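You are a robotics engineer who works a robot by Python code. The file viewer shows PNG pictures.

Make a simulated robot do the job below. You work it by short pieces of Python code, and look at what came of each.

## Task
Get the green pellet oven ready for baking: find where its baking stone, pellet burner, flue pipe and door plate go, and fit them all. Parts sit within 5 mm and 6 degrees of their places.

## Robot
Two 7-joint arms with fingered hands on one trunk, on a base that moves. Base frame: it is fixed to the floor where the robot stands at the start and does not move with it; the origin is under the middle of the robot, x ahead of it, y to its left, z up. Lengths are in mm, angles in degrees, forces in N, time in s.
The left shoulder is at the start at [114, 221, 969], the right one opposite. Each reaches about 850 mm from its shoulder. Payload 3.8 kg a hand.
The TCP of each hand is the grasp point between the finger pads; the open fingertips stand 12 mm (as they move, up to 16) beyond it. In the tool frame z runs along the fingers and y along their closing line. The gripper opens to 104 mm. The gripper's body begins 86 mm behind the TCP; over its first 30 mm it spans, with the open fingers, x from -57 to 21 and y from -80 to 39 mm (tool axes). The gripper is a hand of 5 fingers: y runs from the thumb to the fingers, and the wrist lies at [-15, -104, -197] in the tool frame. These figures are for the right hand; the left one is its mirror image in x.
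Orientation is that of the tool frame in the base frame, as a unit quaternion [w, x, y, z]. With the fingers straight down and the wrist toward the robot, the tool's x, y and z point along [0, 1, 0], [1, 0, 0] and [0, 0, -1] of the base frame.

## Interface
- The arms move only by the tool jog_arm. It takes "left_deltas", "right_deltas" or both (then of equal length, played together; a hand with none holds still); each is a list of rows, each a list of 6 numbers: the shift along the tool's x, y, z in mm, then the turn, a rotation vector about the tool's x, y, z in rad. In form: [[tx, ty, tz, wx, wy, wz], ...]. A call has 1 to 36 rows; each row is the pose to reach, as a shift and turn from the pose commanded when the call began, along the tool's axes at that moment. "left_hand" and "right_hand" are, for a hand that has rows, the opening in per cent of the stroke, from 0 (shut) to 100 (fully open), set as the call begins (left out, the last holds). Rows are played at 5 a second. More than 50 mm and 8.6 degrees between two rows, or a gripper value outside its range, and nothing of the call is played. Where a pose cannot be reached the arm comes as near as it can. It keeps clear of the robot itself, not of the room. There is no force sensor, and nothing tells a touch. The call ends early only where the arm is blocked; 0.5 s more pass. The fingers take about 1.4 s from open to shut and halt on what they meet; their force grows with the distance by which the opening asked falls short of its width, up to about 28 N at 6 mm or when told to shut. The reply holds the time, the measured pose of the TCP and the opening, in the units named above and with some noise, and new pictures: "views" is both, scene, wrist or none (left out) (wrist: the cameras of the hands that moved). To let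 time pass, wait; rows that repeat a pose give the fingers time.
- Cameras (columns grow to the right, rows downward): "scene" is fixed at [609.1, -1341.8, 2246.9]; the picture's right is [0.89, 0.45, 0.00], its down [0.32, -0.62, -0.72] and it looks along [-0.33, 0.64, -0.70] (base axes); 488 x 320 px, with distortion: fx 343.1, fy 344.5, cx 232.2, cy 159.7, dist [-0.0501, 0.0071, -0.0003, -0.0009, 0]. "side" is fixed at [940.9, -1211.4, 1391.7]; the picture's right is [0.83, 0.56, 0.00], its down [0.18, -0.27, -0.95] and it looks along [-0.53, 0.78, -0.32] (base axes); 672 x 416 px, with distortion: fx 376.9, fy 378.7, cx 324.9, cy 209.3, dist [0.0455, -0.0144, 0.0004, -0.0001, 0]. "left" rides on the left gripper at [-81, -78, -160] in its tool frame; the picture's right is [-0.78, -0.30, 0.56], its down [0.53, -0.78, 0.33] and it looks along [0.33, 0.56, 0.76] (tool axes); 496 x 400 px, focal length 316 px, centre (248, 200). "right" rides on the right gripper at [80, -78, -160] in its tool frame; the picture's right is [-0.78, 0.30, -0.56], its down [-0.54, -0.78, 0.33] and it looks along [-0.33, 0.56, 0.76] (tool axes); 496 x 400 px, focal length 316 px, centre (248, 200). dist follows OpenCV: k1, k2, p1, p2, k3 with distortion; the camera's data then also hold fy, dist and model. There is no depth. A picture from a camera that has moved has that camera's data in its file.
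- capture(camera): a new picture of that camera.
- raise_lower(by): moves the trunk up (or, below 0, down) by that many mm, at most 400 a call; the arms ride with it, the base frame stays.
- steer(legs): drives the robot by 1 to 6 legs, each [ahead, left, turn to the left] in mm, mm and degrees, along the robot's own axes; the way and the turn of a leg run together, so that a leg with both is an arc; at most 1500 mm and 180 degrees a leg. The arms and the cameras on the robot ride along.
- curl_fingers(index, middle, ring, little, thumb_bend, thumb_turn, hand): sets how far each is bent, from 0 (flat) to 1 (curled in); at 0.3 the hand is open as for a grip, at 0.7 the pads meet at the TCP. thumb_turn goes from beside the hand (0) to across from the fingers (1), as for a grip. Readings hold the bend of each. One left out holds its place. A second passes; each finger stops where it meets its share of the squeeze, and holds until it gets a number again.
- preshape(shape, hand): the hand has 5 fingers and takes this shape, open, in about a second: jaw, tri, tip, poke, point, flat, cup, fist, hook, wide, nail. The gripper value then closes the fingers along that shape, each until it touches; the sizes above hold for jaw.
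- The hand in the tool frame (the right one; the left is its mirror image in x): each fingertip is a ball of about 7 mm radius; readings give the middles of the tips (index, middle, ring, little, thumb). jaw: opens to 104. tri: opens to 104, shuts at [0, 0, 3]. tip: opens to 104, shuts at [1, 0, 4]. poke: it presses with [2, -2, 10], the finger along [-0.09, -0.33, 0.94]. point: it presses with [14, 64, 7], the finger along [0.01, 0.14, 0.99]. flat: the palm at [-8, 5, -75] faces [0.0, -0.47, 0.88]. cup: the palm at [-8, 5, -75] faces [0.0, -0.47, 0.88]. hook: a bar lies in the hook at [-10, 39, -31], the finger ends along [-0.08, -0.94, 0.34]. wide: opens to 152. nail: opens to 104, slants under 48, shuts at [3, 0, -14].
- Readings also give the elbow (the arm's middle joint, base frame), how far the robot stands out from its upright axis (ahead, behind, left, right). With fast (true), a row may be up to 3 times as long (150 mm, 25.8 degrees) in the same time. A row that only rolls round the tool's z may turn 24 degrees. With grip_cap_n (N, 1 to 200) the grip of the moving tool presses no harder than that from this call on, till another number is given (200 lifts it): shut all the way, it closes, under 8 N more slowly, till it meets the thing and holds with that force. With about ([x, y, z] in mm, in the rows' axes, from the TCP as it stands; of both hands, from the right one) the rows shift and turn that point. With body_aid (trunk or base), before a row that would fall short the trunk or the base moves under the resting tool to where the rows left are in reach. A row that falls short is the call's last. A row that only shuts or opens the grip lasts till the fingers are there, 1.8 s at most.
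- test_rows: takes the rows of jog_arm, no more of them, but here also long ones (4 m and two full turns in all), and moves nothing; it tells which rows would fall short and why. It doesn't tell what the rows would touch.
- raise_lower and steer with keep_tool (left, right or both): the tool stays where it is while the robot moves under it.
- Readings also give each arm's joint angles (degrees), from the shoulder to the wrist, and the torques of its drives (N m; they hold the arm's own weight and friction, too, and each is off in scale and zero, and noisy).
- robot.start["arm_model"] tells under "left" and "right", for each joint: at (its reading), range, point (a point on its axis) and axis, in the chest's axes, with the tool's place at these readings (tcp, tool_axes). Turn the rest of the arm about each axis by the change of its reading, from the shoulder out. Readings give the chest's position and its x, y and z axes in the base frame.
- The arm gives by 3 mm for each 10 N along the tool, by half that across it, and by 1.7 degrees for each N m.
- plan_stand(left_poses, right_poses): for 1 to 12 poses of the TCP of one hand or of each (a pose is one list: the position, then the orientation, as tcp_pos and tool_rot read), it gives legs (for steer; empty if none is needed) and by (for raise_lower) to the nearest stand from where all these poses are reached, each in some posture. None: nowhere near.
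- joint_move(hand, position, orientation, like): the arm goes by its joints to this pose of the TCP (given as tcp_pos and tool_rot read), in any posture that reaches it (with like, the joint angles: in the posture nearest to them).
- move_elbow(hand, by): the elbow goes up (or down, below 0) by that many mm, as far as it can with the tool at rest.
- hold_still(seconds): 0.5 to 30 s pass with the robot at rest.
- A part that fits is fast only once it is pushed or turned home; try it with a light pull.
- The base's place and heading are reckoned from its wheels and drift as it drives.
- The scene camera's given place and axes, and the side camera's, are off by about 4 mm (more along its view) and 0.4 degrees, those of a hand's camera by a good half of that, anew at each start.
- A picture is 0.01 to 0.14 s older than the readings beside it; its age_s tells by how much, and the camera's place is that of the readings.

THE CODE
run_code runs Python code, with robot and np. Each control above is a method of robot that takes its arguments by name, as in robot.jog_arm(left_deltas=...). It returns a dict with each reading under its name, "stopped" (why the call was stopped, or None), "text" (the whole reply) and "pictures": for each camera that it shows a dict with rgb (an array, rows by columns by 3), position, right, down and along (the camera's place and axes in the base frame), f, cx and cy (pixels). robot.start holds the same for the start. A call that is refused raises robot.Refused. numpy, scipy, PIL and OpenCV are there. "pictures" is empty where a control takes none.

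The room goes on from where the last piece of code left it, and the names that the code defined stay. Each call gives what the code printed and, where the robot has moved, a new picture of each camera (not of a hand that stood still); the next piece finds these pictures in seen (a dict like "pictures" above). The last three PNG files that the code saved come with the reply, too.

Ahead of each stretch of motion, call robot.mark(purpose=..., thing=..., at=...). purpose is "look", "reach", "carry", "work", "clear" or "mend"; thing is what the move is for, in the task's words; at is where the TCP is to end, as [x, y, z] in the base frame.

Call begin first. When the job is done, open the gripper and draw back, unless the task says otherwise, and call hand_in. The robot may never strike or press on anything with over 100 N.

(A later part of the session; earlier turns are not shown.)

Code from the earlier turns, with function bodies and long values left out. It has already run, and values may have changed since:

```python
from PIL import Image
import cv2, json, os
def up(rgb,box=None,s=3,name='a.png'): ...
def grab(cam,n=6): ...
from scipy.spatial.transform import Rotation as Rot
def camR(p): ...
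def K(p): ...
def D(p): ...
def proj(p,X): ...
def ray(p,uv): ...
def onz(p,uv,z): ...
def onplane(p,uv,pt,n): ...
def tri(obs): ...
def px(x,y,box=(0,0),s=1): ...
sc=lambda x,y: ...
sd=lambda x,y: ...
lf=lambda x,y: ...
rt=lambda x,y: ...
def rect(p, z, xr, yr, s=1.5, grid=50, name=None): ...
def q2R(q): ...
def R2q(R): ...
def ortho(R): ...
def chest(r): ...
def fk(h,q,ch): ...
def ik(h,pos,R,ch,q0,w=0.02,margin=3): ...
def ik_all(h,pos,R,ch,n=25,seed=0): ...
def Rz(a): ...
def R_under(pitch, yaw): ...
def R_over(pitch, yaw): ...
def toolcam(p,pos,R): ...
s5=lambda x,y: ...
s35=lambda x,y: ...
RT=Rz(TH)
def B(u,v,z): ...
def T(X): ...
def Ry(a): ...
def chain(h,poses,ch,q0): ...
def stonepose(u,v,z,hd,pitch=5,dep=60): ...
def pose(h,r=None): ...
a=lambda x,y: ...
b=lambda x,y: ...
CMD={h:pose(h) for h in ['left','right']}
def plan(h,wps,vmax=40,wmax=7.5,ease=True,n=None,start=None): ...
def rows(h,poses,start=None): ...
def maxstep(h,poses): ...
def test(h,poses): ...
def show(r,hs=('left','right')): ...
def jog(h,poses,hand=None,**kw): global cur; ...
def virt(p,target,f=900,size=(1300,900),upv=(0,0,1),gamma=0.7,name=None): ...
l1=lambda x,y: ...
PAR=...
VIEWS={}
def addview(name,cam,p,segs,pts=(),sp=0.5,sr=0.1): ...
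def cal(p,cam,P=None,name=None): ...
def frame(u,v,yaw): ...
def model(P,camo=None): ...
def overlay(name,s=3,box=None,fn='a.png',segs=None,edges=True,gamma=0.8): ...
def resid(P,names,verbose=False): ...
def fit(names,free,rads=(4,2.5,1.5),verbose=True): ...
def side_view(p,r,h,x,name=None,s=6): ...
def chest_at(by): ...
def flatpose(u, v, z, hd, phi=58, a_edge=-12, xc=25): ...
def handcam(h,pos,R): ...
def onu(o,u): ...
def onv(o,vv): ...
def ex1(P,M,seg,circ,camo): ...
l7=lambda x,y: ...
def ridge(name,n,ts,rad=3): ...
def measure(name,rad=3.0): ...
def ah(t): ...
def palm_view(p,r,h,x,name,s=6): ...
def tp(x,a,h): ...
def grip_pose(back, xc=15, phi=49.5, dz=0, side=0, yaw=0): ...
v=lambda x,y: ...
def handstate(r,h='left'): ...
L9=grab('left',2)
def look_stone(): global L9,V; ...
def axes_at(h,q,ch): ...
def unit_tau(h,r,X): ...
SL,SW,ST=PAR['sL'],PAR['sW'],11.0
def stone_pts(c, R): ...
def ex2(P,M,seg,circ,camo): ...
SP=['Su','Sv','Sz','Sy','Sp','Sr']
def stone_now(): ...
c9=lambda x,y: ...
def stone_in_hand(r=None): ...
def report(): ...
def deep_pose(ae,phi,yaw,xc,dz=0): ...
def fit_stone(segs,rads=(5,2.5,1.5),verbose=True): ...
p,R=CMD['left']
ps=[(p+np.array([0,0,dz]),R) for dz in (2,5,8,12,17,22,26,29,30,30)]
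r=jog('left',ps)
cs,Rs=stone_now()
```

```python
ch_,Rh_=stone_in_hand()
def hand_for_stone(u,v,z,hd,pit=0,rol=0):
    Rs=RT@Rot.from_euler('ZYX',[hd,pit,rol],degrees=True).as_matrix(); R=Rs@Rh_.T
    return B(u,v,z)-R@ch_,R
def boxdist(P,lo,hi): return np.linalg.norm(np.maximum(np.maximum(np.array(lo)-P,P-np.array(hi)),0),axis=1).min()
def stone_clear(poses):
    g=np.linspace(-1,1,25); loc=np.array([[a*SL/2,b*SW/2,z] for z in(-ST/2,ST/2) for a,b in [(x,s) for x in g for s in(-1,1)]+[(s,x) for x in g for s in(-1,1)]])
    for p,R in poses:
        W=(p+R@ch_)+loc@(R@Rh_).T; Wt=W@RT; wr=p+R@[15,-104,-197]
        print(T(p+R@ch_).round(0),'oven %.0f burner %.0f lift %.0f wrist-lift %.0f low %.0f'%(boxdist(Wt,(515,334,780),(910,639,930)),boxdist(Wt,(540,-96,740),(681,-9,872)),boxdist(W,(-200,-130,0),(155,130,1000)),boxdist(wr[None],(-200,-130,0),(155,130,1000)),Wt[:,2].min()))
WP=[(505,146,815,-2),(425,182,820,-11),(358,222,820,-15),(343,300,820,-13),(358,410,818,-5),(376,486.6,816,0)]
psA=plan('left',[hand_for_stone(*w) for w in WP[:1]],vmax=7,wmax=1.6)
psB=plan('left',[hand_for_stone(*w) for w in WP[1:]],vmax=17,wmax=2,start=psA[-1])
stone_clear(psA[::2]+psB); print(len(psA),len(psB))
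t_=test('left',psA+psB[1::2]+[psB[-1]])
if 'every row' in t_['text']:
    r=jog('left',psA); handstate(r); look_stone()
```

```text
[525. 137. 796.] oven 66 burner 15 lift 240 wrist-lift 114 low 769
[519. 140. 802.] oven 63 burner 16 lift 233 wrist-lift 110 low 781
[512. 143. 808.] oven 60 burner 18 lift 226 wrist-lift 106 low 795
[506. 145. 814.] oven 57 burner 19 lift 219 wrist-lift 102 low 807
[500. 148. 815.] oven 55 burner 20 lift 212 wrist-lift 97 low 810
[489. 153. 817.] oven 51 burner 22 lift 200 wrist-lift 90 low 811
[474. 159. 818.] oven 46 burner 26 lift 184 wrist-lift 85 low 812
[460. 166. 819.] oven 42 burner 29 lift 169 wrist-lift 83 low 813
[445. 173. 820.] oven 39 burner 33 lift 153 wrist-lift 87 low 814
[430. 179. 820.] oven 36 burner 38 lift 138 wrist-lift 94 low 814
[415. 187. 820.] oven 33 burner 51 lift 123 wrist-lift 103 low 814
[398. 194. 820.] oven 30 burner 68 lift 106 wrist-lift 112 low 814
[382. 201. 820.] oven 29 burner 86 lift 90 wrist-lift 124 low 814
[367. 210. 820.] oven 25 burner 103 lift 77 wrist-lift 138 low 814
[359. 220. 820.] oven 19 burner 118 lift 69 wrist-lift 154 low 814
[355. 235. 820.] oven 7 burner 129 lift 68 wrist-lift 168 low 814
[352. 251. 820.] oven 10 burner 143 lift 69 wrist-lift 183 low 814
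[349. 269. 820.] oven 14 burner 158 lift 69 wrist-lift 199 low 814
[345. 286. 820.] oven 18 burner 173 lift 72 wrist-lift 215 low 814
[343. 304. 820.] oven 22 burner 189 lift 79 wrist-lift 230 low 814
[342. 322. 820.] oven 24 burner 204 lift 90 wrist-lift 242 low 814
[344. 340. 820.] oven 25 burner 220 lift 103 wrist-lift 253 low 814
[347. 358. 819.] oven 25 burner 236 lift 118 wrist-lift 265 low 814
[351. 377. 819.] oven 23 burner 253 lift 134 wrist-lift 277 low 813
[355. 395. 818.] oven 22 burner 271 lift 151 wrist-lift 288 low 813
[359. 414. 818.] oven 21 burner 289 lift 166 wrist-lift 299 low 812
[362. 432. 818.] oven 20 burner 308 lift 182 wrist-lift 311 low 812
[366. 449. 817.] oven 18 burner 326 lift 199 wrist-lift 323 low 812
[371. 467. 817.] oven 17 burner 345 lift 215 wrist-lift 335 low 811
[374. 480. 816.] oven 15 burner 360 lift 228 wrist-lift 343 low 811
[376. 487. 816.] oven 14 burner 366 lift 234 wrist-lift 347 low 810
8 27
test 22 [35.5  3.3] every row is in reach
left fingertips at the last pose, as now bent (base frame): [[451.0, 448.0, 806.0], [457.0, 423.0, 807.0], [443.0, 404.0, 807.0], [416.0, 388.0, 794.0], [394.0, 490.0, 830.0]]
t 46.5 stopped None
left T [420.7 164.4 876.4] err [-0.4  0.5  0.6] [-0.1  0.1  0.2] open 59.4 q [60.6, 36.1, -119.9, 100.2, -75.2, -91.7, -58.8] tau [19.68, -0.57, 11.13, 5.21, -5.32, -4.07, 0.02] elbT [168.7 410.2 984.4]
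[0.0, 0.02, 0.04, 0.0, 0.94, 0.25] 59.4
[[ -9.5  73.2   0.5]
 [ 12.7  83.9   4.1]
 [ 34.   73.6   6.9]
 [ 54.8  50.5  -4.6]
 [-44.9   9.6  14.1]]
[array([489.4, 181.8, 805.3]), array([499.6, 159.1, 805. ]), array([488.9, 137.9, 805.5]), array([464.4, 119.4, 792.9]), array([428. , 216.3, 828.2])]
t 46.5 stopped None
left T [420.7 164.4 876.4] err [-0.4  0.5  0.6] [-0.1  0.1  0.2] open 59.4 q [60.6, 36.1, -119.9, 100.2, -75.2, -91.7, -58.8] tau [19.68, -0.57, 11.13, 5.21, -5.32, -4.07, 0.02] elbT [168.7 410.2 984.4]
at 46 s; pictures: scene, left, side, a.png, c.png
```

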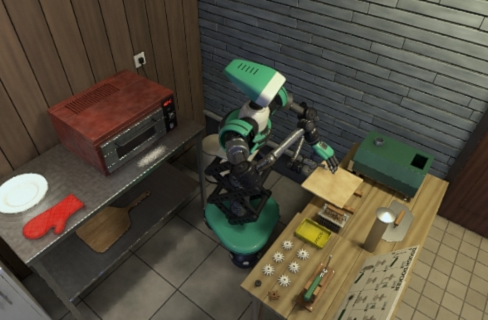

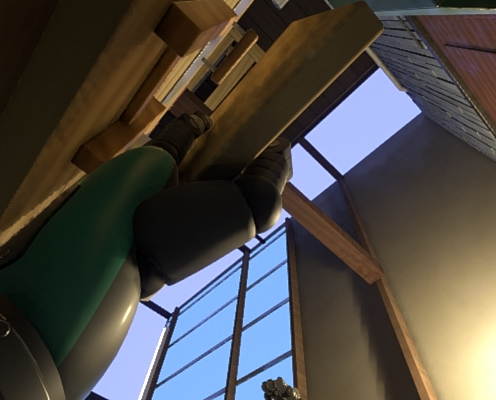

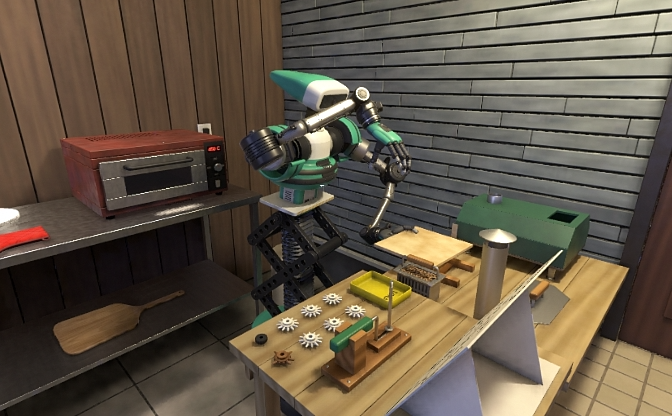

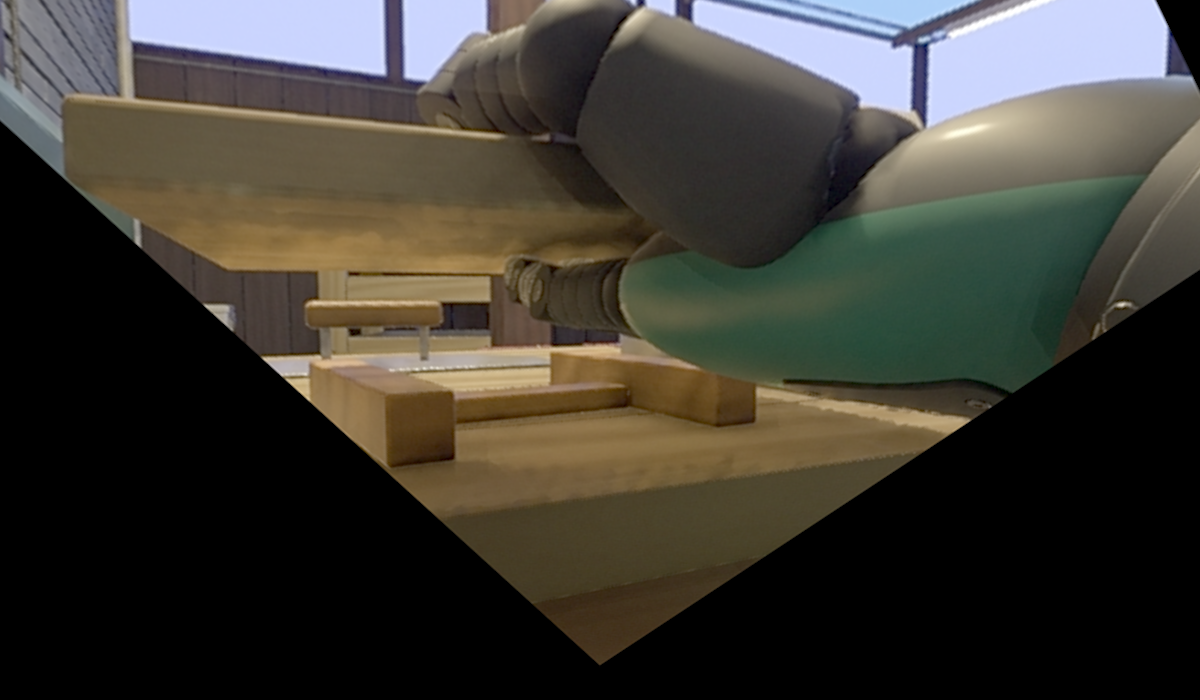

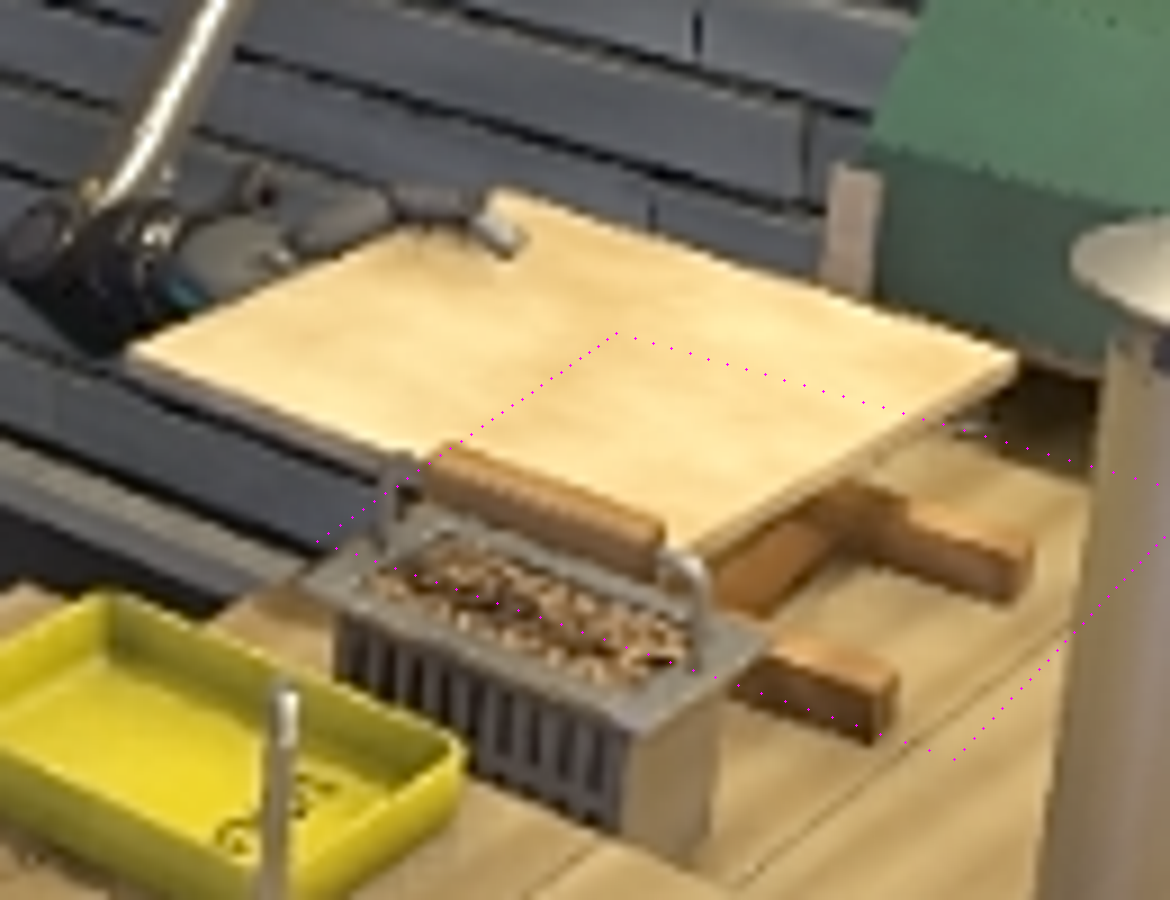

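```python
def predict_stone():
    p,R=pose('left'); c=T(p+R@ch_); e=Rot.from_matrix(RT.T@R@Rh_).as_euler('ZYX',degrees=True)
    PAR.update(Su=c[0],Sv=c[1],Sz=c[2],Sy=e[0],Sp=e[1],Sr=e[2]); print('predicted',c,e)
predict_stone()
fit_stone({'a':[('Sr',0.05,0.35),('Sl',0.1,0.9),('Sf',0.2,0.9),('Sn',0.05,0.5)],'b':[('Sf',0.05,0.8),('Sr',0.3,0.95)],'c':[('Sn',0.77,0.97),('Slb',0.2,0.8),('Sfb',0.7,0.97)],'d':[('Sf',0.1,0.9),('Sl',0.6,0.9),('Sn',0.1,0.5),('Sr',0.05,0.4)]},rads=(3,2,1.5))
ch_,Rh_=stone_in_hand()
WP=[(420,178,820,-11),(350,212,820,-15),(336,295,820,-13),(354,410,818,-5),(374,486.6,816,0)]
psB=plan('left',[hand_for_stone(*w) for w in WP],vmax=17,wmax=2)
stone_clear(psB[5:16]); t_=test('left',psB)
if 'every row' in t_['text']:
    r=jog('left',psB); handstate(r); predict_stone()
    addview('a','side',grab('side',5),[]); overlay('a',9,(390,185,520,285),fn='b.png',segs=['Sn','Sf','Sl','Sr'])
    addview('d','scene',grab('scene',5),[]); overlay('d',10,(300,110,400,200),fn='c.png',segs=['Sn','Sf','Sl','Sr'])
    addview('c','left',grab('left',4),[]); overlay('c',2.5,fn='a.png',segs=['Sn','Snb','Slb','Sfb','bil','bol','ivl','sillb'],gamma=0.5)
```

```text
predicted [504.5 146.7 815.5] [-1.8  0.1 -0.1]
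a  Sr:-0.0/0.0 Sl:-0.0/0.1 Sf:-0.5/0.1 Sn:-0.2/0.1
b  Sf:0.1/0.0 Sr:0.2/0.2
c  Sn:-0.0/0.4 Slb:0.2/0.1 Sfb:0.0/0.2
d  Sf:-0.3/0.2 Sl:0.2/0.0 Sn:-0.1/0.1 Sr:-0.3/0.0
Su=504.92(0.3) Sv=145.81(0.2) Sz=815.87(0.3) Sy=-2.29(0.2) Sp=0.03(0.1) Sr=0.22(0.2)
underside corners [array([375. ,  19.5, 809.9]), array([385.5, 282.2, 810.9]), array([634.8, 272.2, 810.8]), array([624.3,   9.5, 809.8])]
centre (x,a,h) [24.2 88.7 17.1] rear edge underside [array([-35.6, -34.2,  -5.5]), array([ -5.9, -34.8,  -1.5]), array([ 23.8, -35.4,   2.5]), array([ 53.6, -35.9,   6.5])]
tips in stone frame [array([-17. ,  35.3, -10.7]), array([ -5.8,  13.1, -10.9]), array([-15.7,  -8.6, -10.3]), array([-39.4, -28.1, -22.8]), array([-79.7,  67.4,  12.1])]
[429. 174. 820.] oven 41 burner 34 lift 136 wrist-lift 86 low 814
[414. 181. 820.] oven 39 burner 47 lift 120 wrist-lift 94 low 814
[396. 187. 820.] oven 38 burner 64 lift 103 wrist-lift 102 low 814
[378. 192. 820.] oven 38 burner 84 lift 85 wrist-lift 114 low 814
[362. 199. 820.] oven 36 burner 102 lift 69 wrist-lift 127 low 814
[352. 208. 820.] oven 32 burner 116 lift 60 wrist-lift 141 low 814
[349. 221. 820.] oven 22 burner 126 lift 59 wrist-lift 154 low 814
[346. 237. 820.] oven 16 burner 137 lift 60 wrist-lift 169 low 814
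[343. 254. 820.] oven 19 burner 151 lift 61 wrist-lift 185 low 814
[340. 272. 820.] oven 23 burner 165 lift 62 wrist-lift 201 low 814
[337. 289. 820.] oven 27 burner 180 lift 66 wrist-lift 217 low 814
test 28 [19.1  1.5] every row is in reach
left fingertips at the last pose, as now bent (base frame): [[448.0, 448.0, 805.0], [454.0, 423.0, 806.0], [441.0, 404.0, 806.0], [414.0, 389.0, 793.0], [392.0, 490.0, 829.0]]
t 53.2 stopped None
left T [289.8 501.1 877.5] err [ 0.7 -1.   1.1] [-0.1  0.   0. ] open 59.6 q [48.8, 79.8, -114.0, 91.3, -98.7, -92.6, -15.1] tau [12.31, 17.0, 9.67, 1.7, -0.8, -6.42, -0.04] elbT [  -1.3  512.7 1080. ]
[0.0, 0.02, 0.04, 0.0, 0.94, 0.25] 59.6
[[ -9.5  73.2   0.5]
 [ 13.3  82.9   5.7]
 [ 33.6  73.7   7.7]
 [ 54.8  50.5  -4.6]
 [-45.9   9.1  14.8]]
[array([357.6, 520.9, 806.3]), array([367.9, 497.8, 807.7]), array([359.1, 477.2, 807.6]), array([335.2, 457.4, 794.3]), array([294.4, 553.8, 829.9])]
t 53.2 stopped None
left T [289.8 501.1 877.5] err [ 0.7 -1.   1.1] [-0.1  0.   0. ] open 59.6 q [48.8, 79.8, -114.0, 91.3, -98.7, -92.6, -15.1] tau [12.31, 17.0, 9.67, 1.7, -0.8, -6.42, -0.04] elbT [  -1.3  512.7 1080. ]
predicted [374.6 485.5 817. ] [ 0.   0.  -0.1]
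at 53 s; pictures: scene, left, side, b.png, c.png, a.png
```

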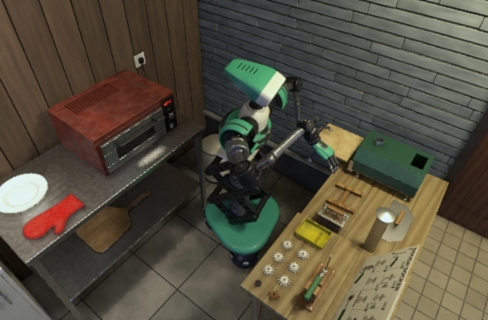

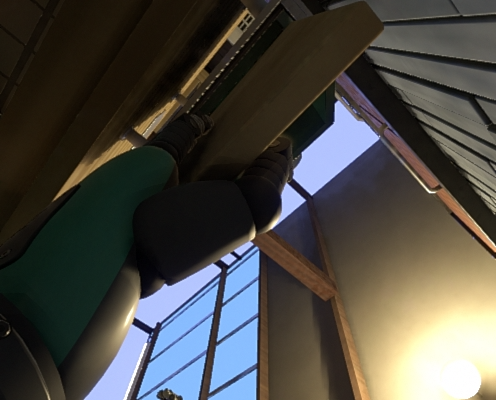

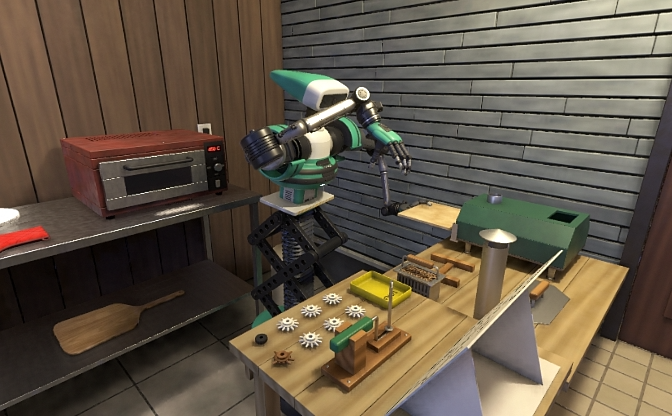

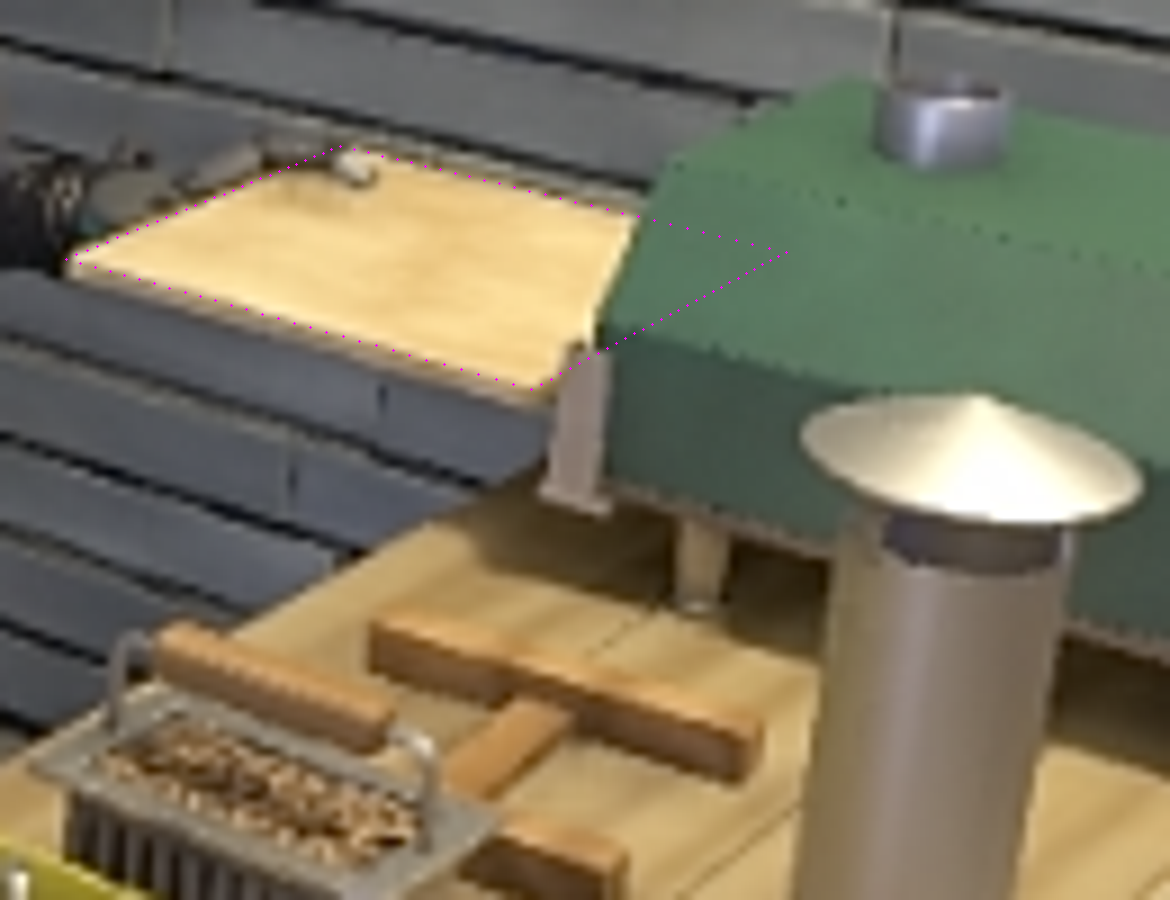

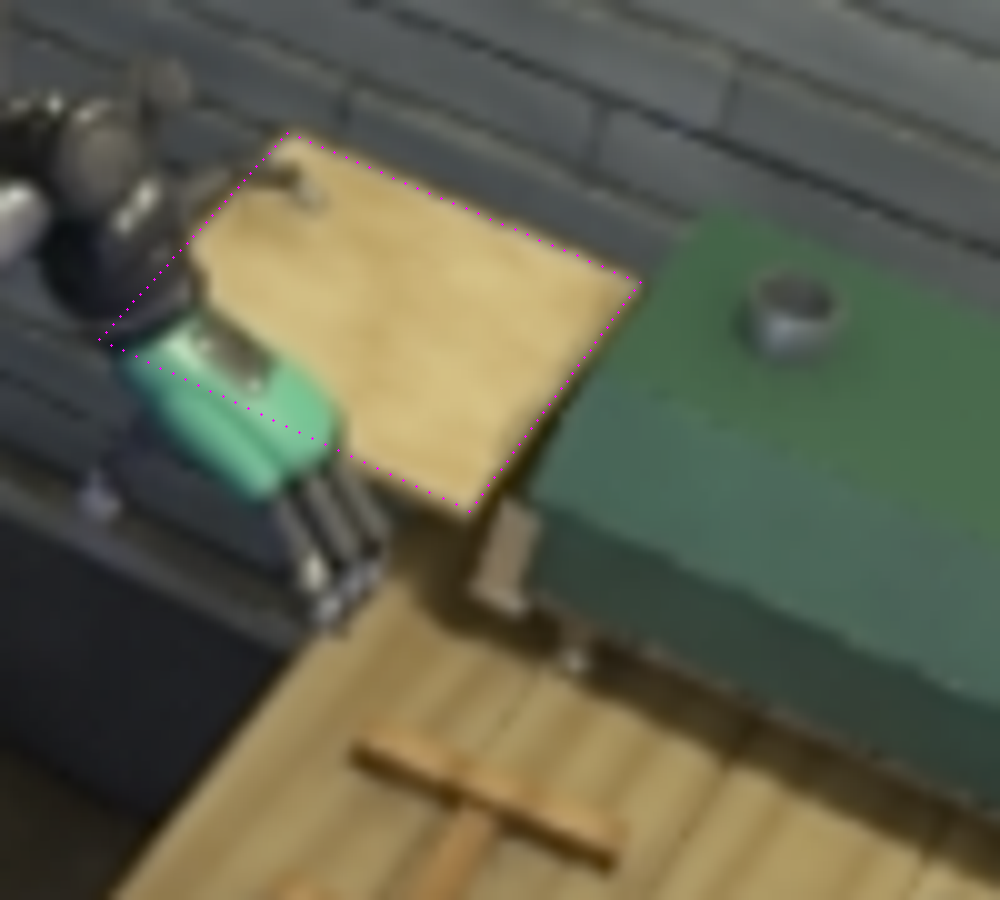

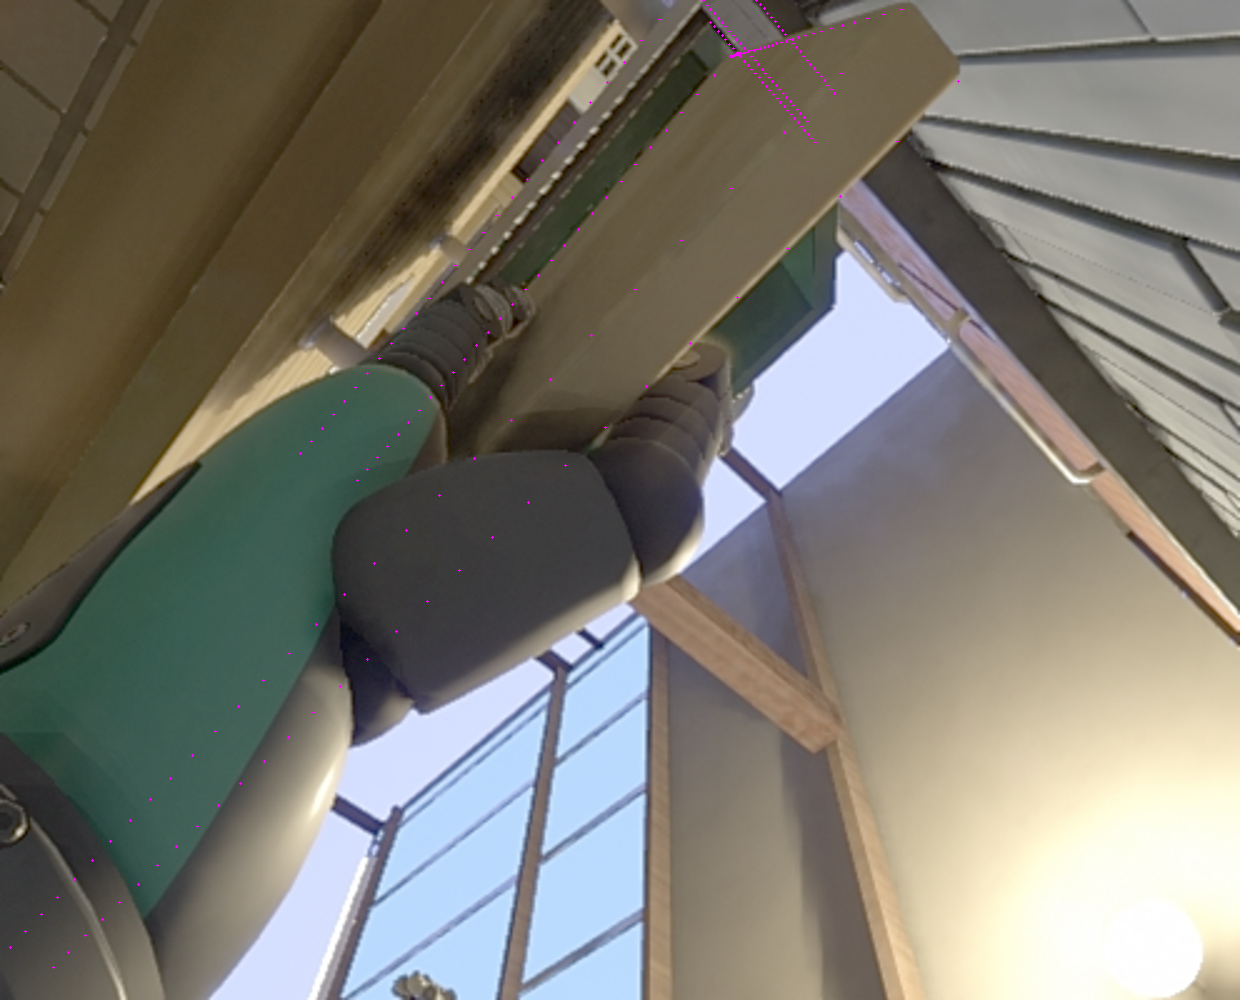

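```python
VIEWS['a']['segs']=[('Sr',0.05,0.95),('Sl',0.1,0.6),('Sn',0.05,0.4)]
VIEWS['d']['segs']=[('Sf',0.1,0.9),('Sl',0.1,0.9),('Sr',0.72,0.95),('Sn',0.55,0.9)]
VIEWS['c']['segs']=[('Sn',0.77,0.97),('Slb',0.2,0.8),('Sfb',0.65,0.97),('sillb',0.55,0.9),('bol',0.15,0.35,2),('bil',0.05,0.3,1.5)]
fit(['a','c','d'],SP+['c_%d'%i for i in range(6)],rads=(3,2,1.5)); report()
V=virt(cal(VIEWS['c']['p'],'left',name='c'),B(505,610,805),f=3000,size=(1200,700),gamma=0.5)
M=model(PAR,V['position']); im=V['rgb'].copy()
for n in ['Slb','Sfb','bil','bol','ivl','sillb','ffront']:
    for q in proj(V,M[n](np.linspace(0,1,40))): cv2.circle(im,(int(q[0]),int(q[1])),1,(255,0,255),-1)
Image.fromarray(im).save('a.png'); print(T(V['position']))
```

```text
a  Sr:-0.1/0.1 Sl:-0.1/0.1 Sn:-0.0/0.1
c  Sn:0.0/0.1 Slb:0.0/0.2 Sfb:-0.1/0.1 sillb:-0.0/0.3 bol:0.3/0.0 bil:-0.5/0.1
d  Sf:-0.0/0.2 Sl:0.1/0.1 Sr:-0.5/0.1 Sn:-0.1/0.2
Su=374.25(1.3) Sv=487.29(0.6) Sz=816.78(0.4) Sy=-0.52(0.4) Sp=0.37(0.1) Sr=-0.35(0.2)
underside corners [array([248.3, 356.9, 812.9]), array([250.6, 619.8, 811.3]), array([500.2, 617.6, 809.7]), array([497.8, 354.7, 811.3])]
centre (x,a,h) [22.5 88.3 16.5] rear edge underside [array([-38.5, -34. ,  -5.7]), array([ -8.8, -34.9,  -1.6]), array([ 20.9, -35.7,   2.6]), array([ 50.6, -36.6,   6.7])]
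tips in stone frame [array([-16.8,  33.5, -10.3]), array([-6.3, 10.5, -9.1]), array([-15. , -10.2,  -9.3]), array([-38.6, -30.1, -23. ]), array([-80.5,  65.7,  13. ])]
[139.4 592.9 795.4]
at 53 s; pictures: a.png
```

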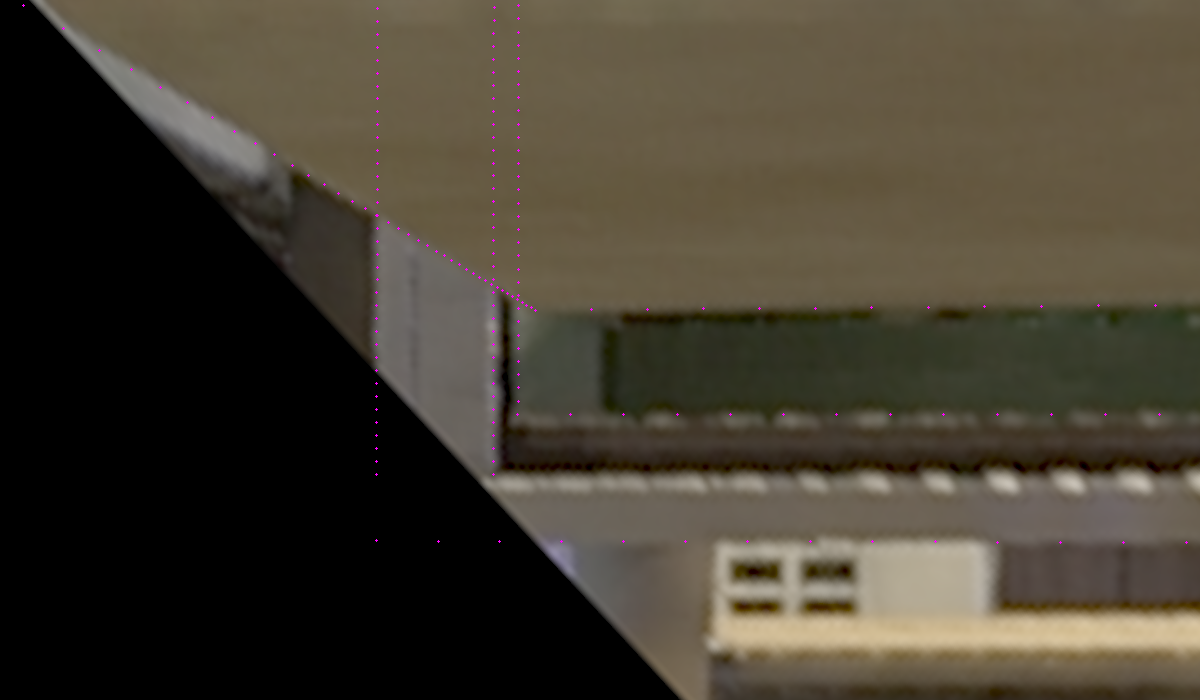

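```python
ch_,Rh_=stone_in_hand()
robot.mark(purpose='carry',thing='baking stone',at=list(map(float,hand_for_stone(511,487,802.5,0)[0])))
ps=plan('left',[hand_for_stone(386,487.2,811,0),hand_for_stone(430,487.2,808.5,0),hand_for_stone(495,487.2,807.5,0),hand_for_stone(510,487.2,806,0),hand_for_stone(510.5,487.2,802.5,0)],vmax=9)
ps.append(ps[-1])
t_=test('left',ps)
if 'every row' in t_['text']:
    r=jog('left',ps); handstate(r); predict_stone()
    addview('a','side',grab('side',5),[]); overlay('a',9,(390,185,520,285),fn='b.png',segs=['Sn','Sl','Sr'])
    addview('c','left',grab('left',4),[]); overlay('c',2.5,fn='a.png',segs=['Sn','Snb','Slb','sillb'],gamma=0.5)
```

```text
test 19 [10.4  0.3] every row is in reach
left fingertips at the last pose, as now bent (base frame): [[582.0, 422.0, 793.0], [588.0, 397.0, 794.0], [575.0, 378.0, 794.0], [549.0, 363.0, 780.0], [525.0, 465.0, 817.0]]
t 57.8 stopped None
left T [426.  500.  863.9] err [0.5 0.2 1.2] [-0.2  2.   0.1] open 59.3 q [56.4, 66.0, -109.1, 77.8, -92.3, -78.5, -12.9] tau [18.01, 11.84, 11.31, -0.22, -0.79, -5.92, -0.18] elbT [  61.9  495.4 1042.5]
[0.0, 0.03, 0.05, 0.02, 0.91, 0.25] 59.3
[[-12.2  74.    3.8]
 [  7.6  83.2   7.3]
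 [ 26.7  72.8   8.2]
 [ 54.6  48.6   3.4]
 [-51.9  11.6  17.9]]
[array([492.7, 523. , 794.4]), array([502.5, 503.2, 794.2]), array([492.6, 483.8, 793.5]), array([468.5, 456.1, 787.4]), array([431.5, 558.5, 819.9])]
t 57.8 stopped None
left T [426.  500.  863.9] err [0.5 0.2 1.2] [-0.2  2.   0.1] open 59.3 q [56.4, 66.0, -109.1, 77.8, -92.3, -78.5, -12.9] tau [18.01, 11.84, 11.31, -0.22, -0.79, -5.92, -0.18] elbT [  61.9  495.4 1042.5]
predicted [508.8 487.3 800.7] [ 0.1  2.  -0.2]
at 58 s; pictures: scene, left, side, b.png, a.png
```

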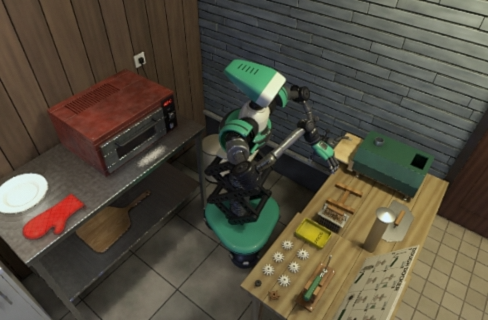

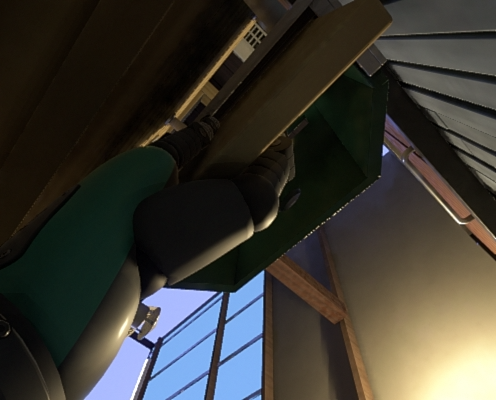

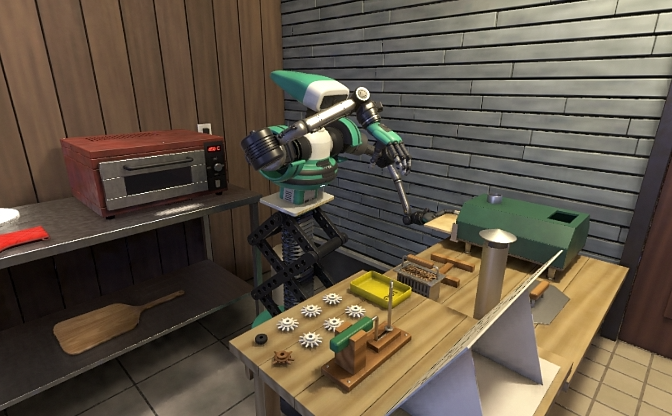

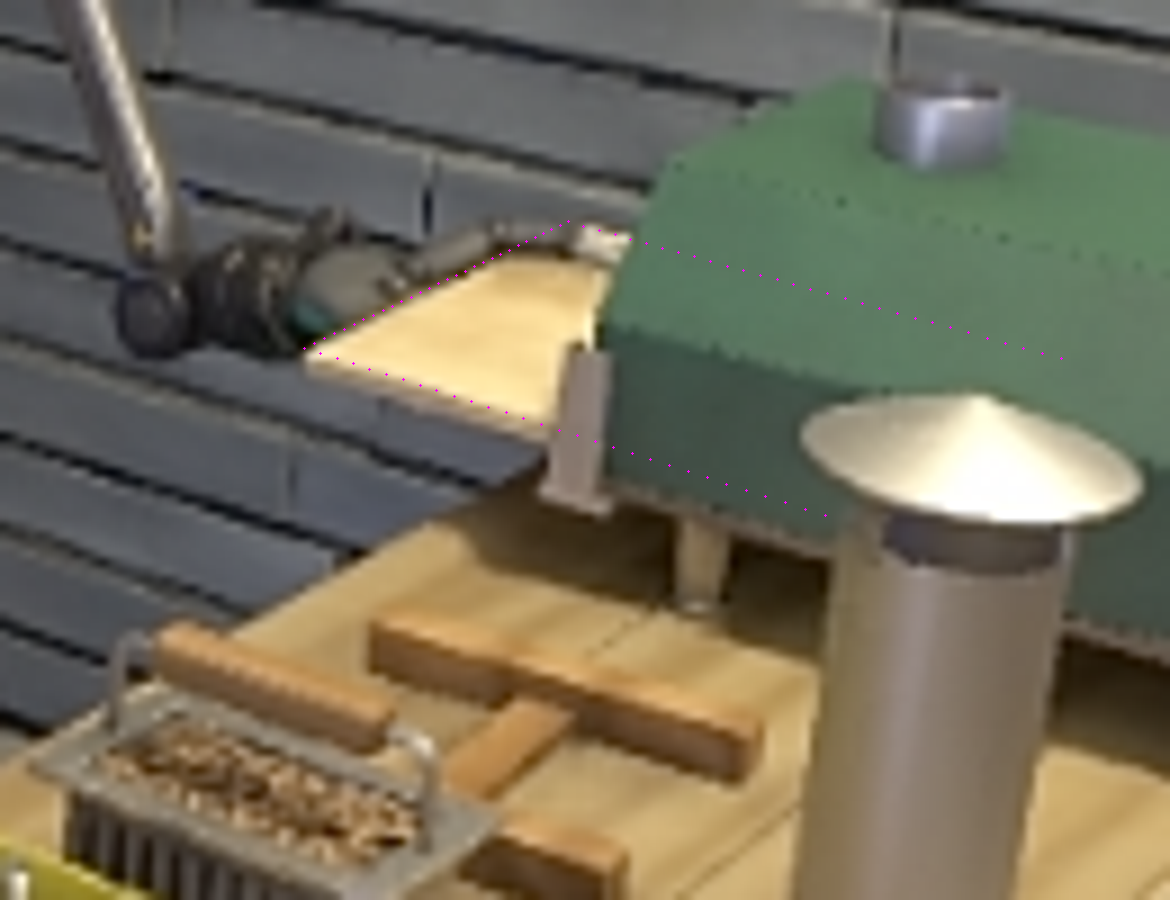

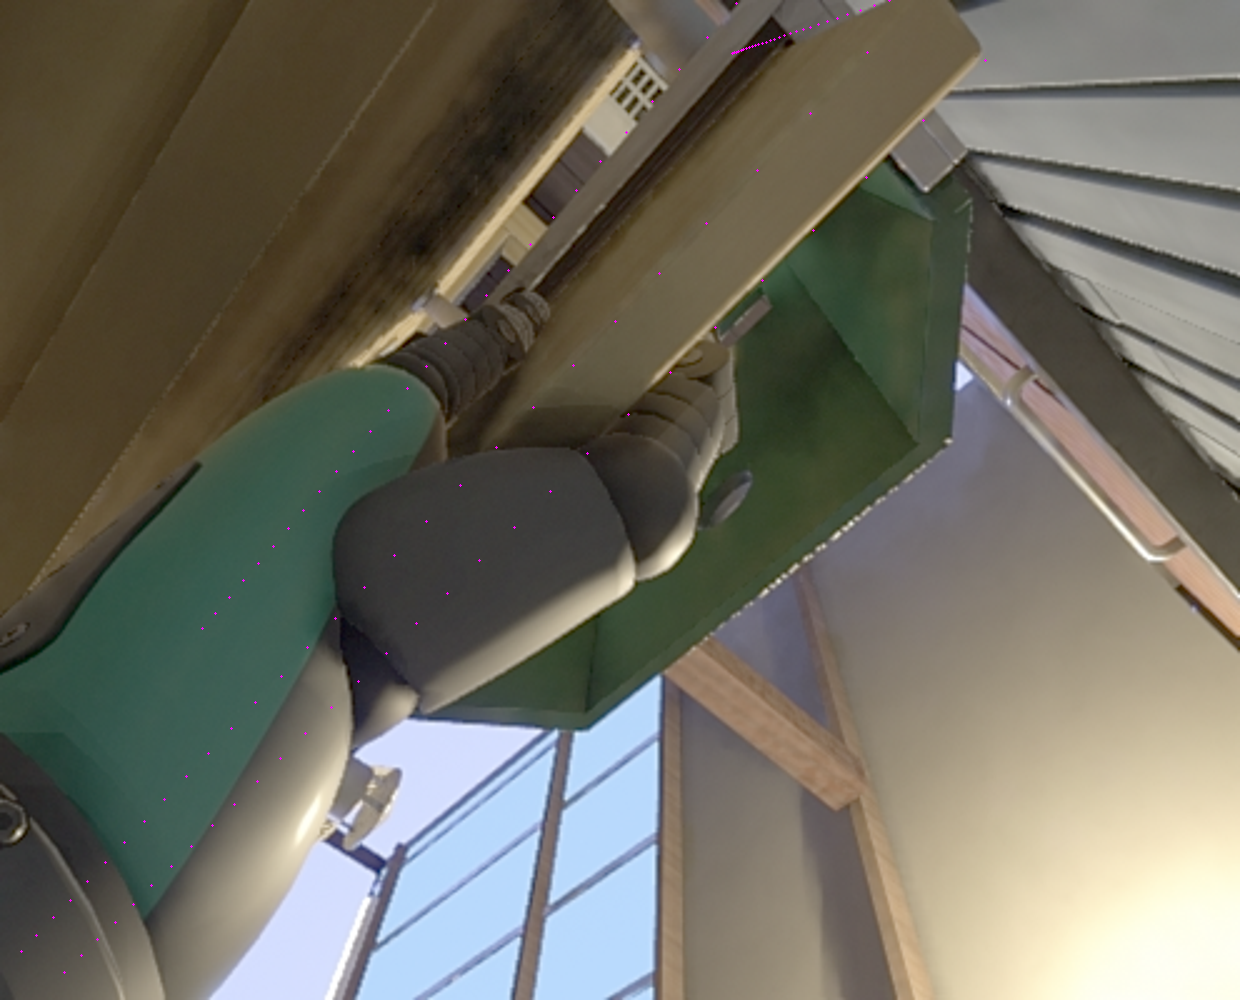

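```python
r=robot.curl_fingers(index=0.0,middle=0.0,ring=0.0,little=0.0,thumb_bend=0.68,hand='left'); cur=r; handstate(r)
PAR.update(Su=510,Sv=487,Sz=803,Sy=0,Sp=0,Sr=0)
addview('a','side',grab('side',5),[('Sn',0.05,0.6),('Sr',0.05,0.45)]); addview('c','left',grab('left',4),[('Sn',0.72,0.97),('Slb',0.05,0.4),('sillb',0.6,0.9),('otn',0.15,0.9),'osnl'])
addview('d','scene',grab('scene',5),[('Sn',0.3,0.9),('Sl',0.05,0.45),('Sr',0.3,0.45)])
overlay('a',9,(390,185,520,285),fn='b.png'); overlay('c',2.5,fn='a.png',gamma=0.5); overlay('d',10,(300,110,400,200),fn='c.png')
```

```text
[0.0, 0.0, 0.0, 0.0, 0.7, 0.25] 104.7
[[-12.8  73.7  -1.9]
 [ 10.6  84.4   0.2]
 [ 30.5  74.5   1.3]
 [ 54.7  51.1   0.5]
 [-82.  -15.5  37.1]]
[array([494. , 523.2, 793.6]), array([505.3, 500.1, 791.6]), array([495.8, 480. , 790.7]), array([473. , 455.4, 788.2]), array([406.7, 583.8, 848.2])]
t 59.3 stopped None
left T [426.1 498.8 866.7] err [ 0.6 -1.   4. ] [-0.1  0.4  0.1] open 104.7 q [55.8, 65.1, -108.4, 76.6, -92.3, -80.1, -12.6] tau [14.71, 9.81, 8.38, 0.12, -0.87, -3.34, -0.14] elbT [  65.   496.5 1037.8]
at 59 s; pictures: scene, left, side, b.png, a.png, c.png
```

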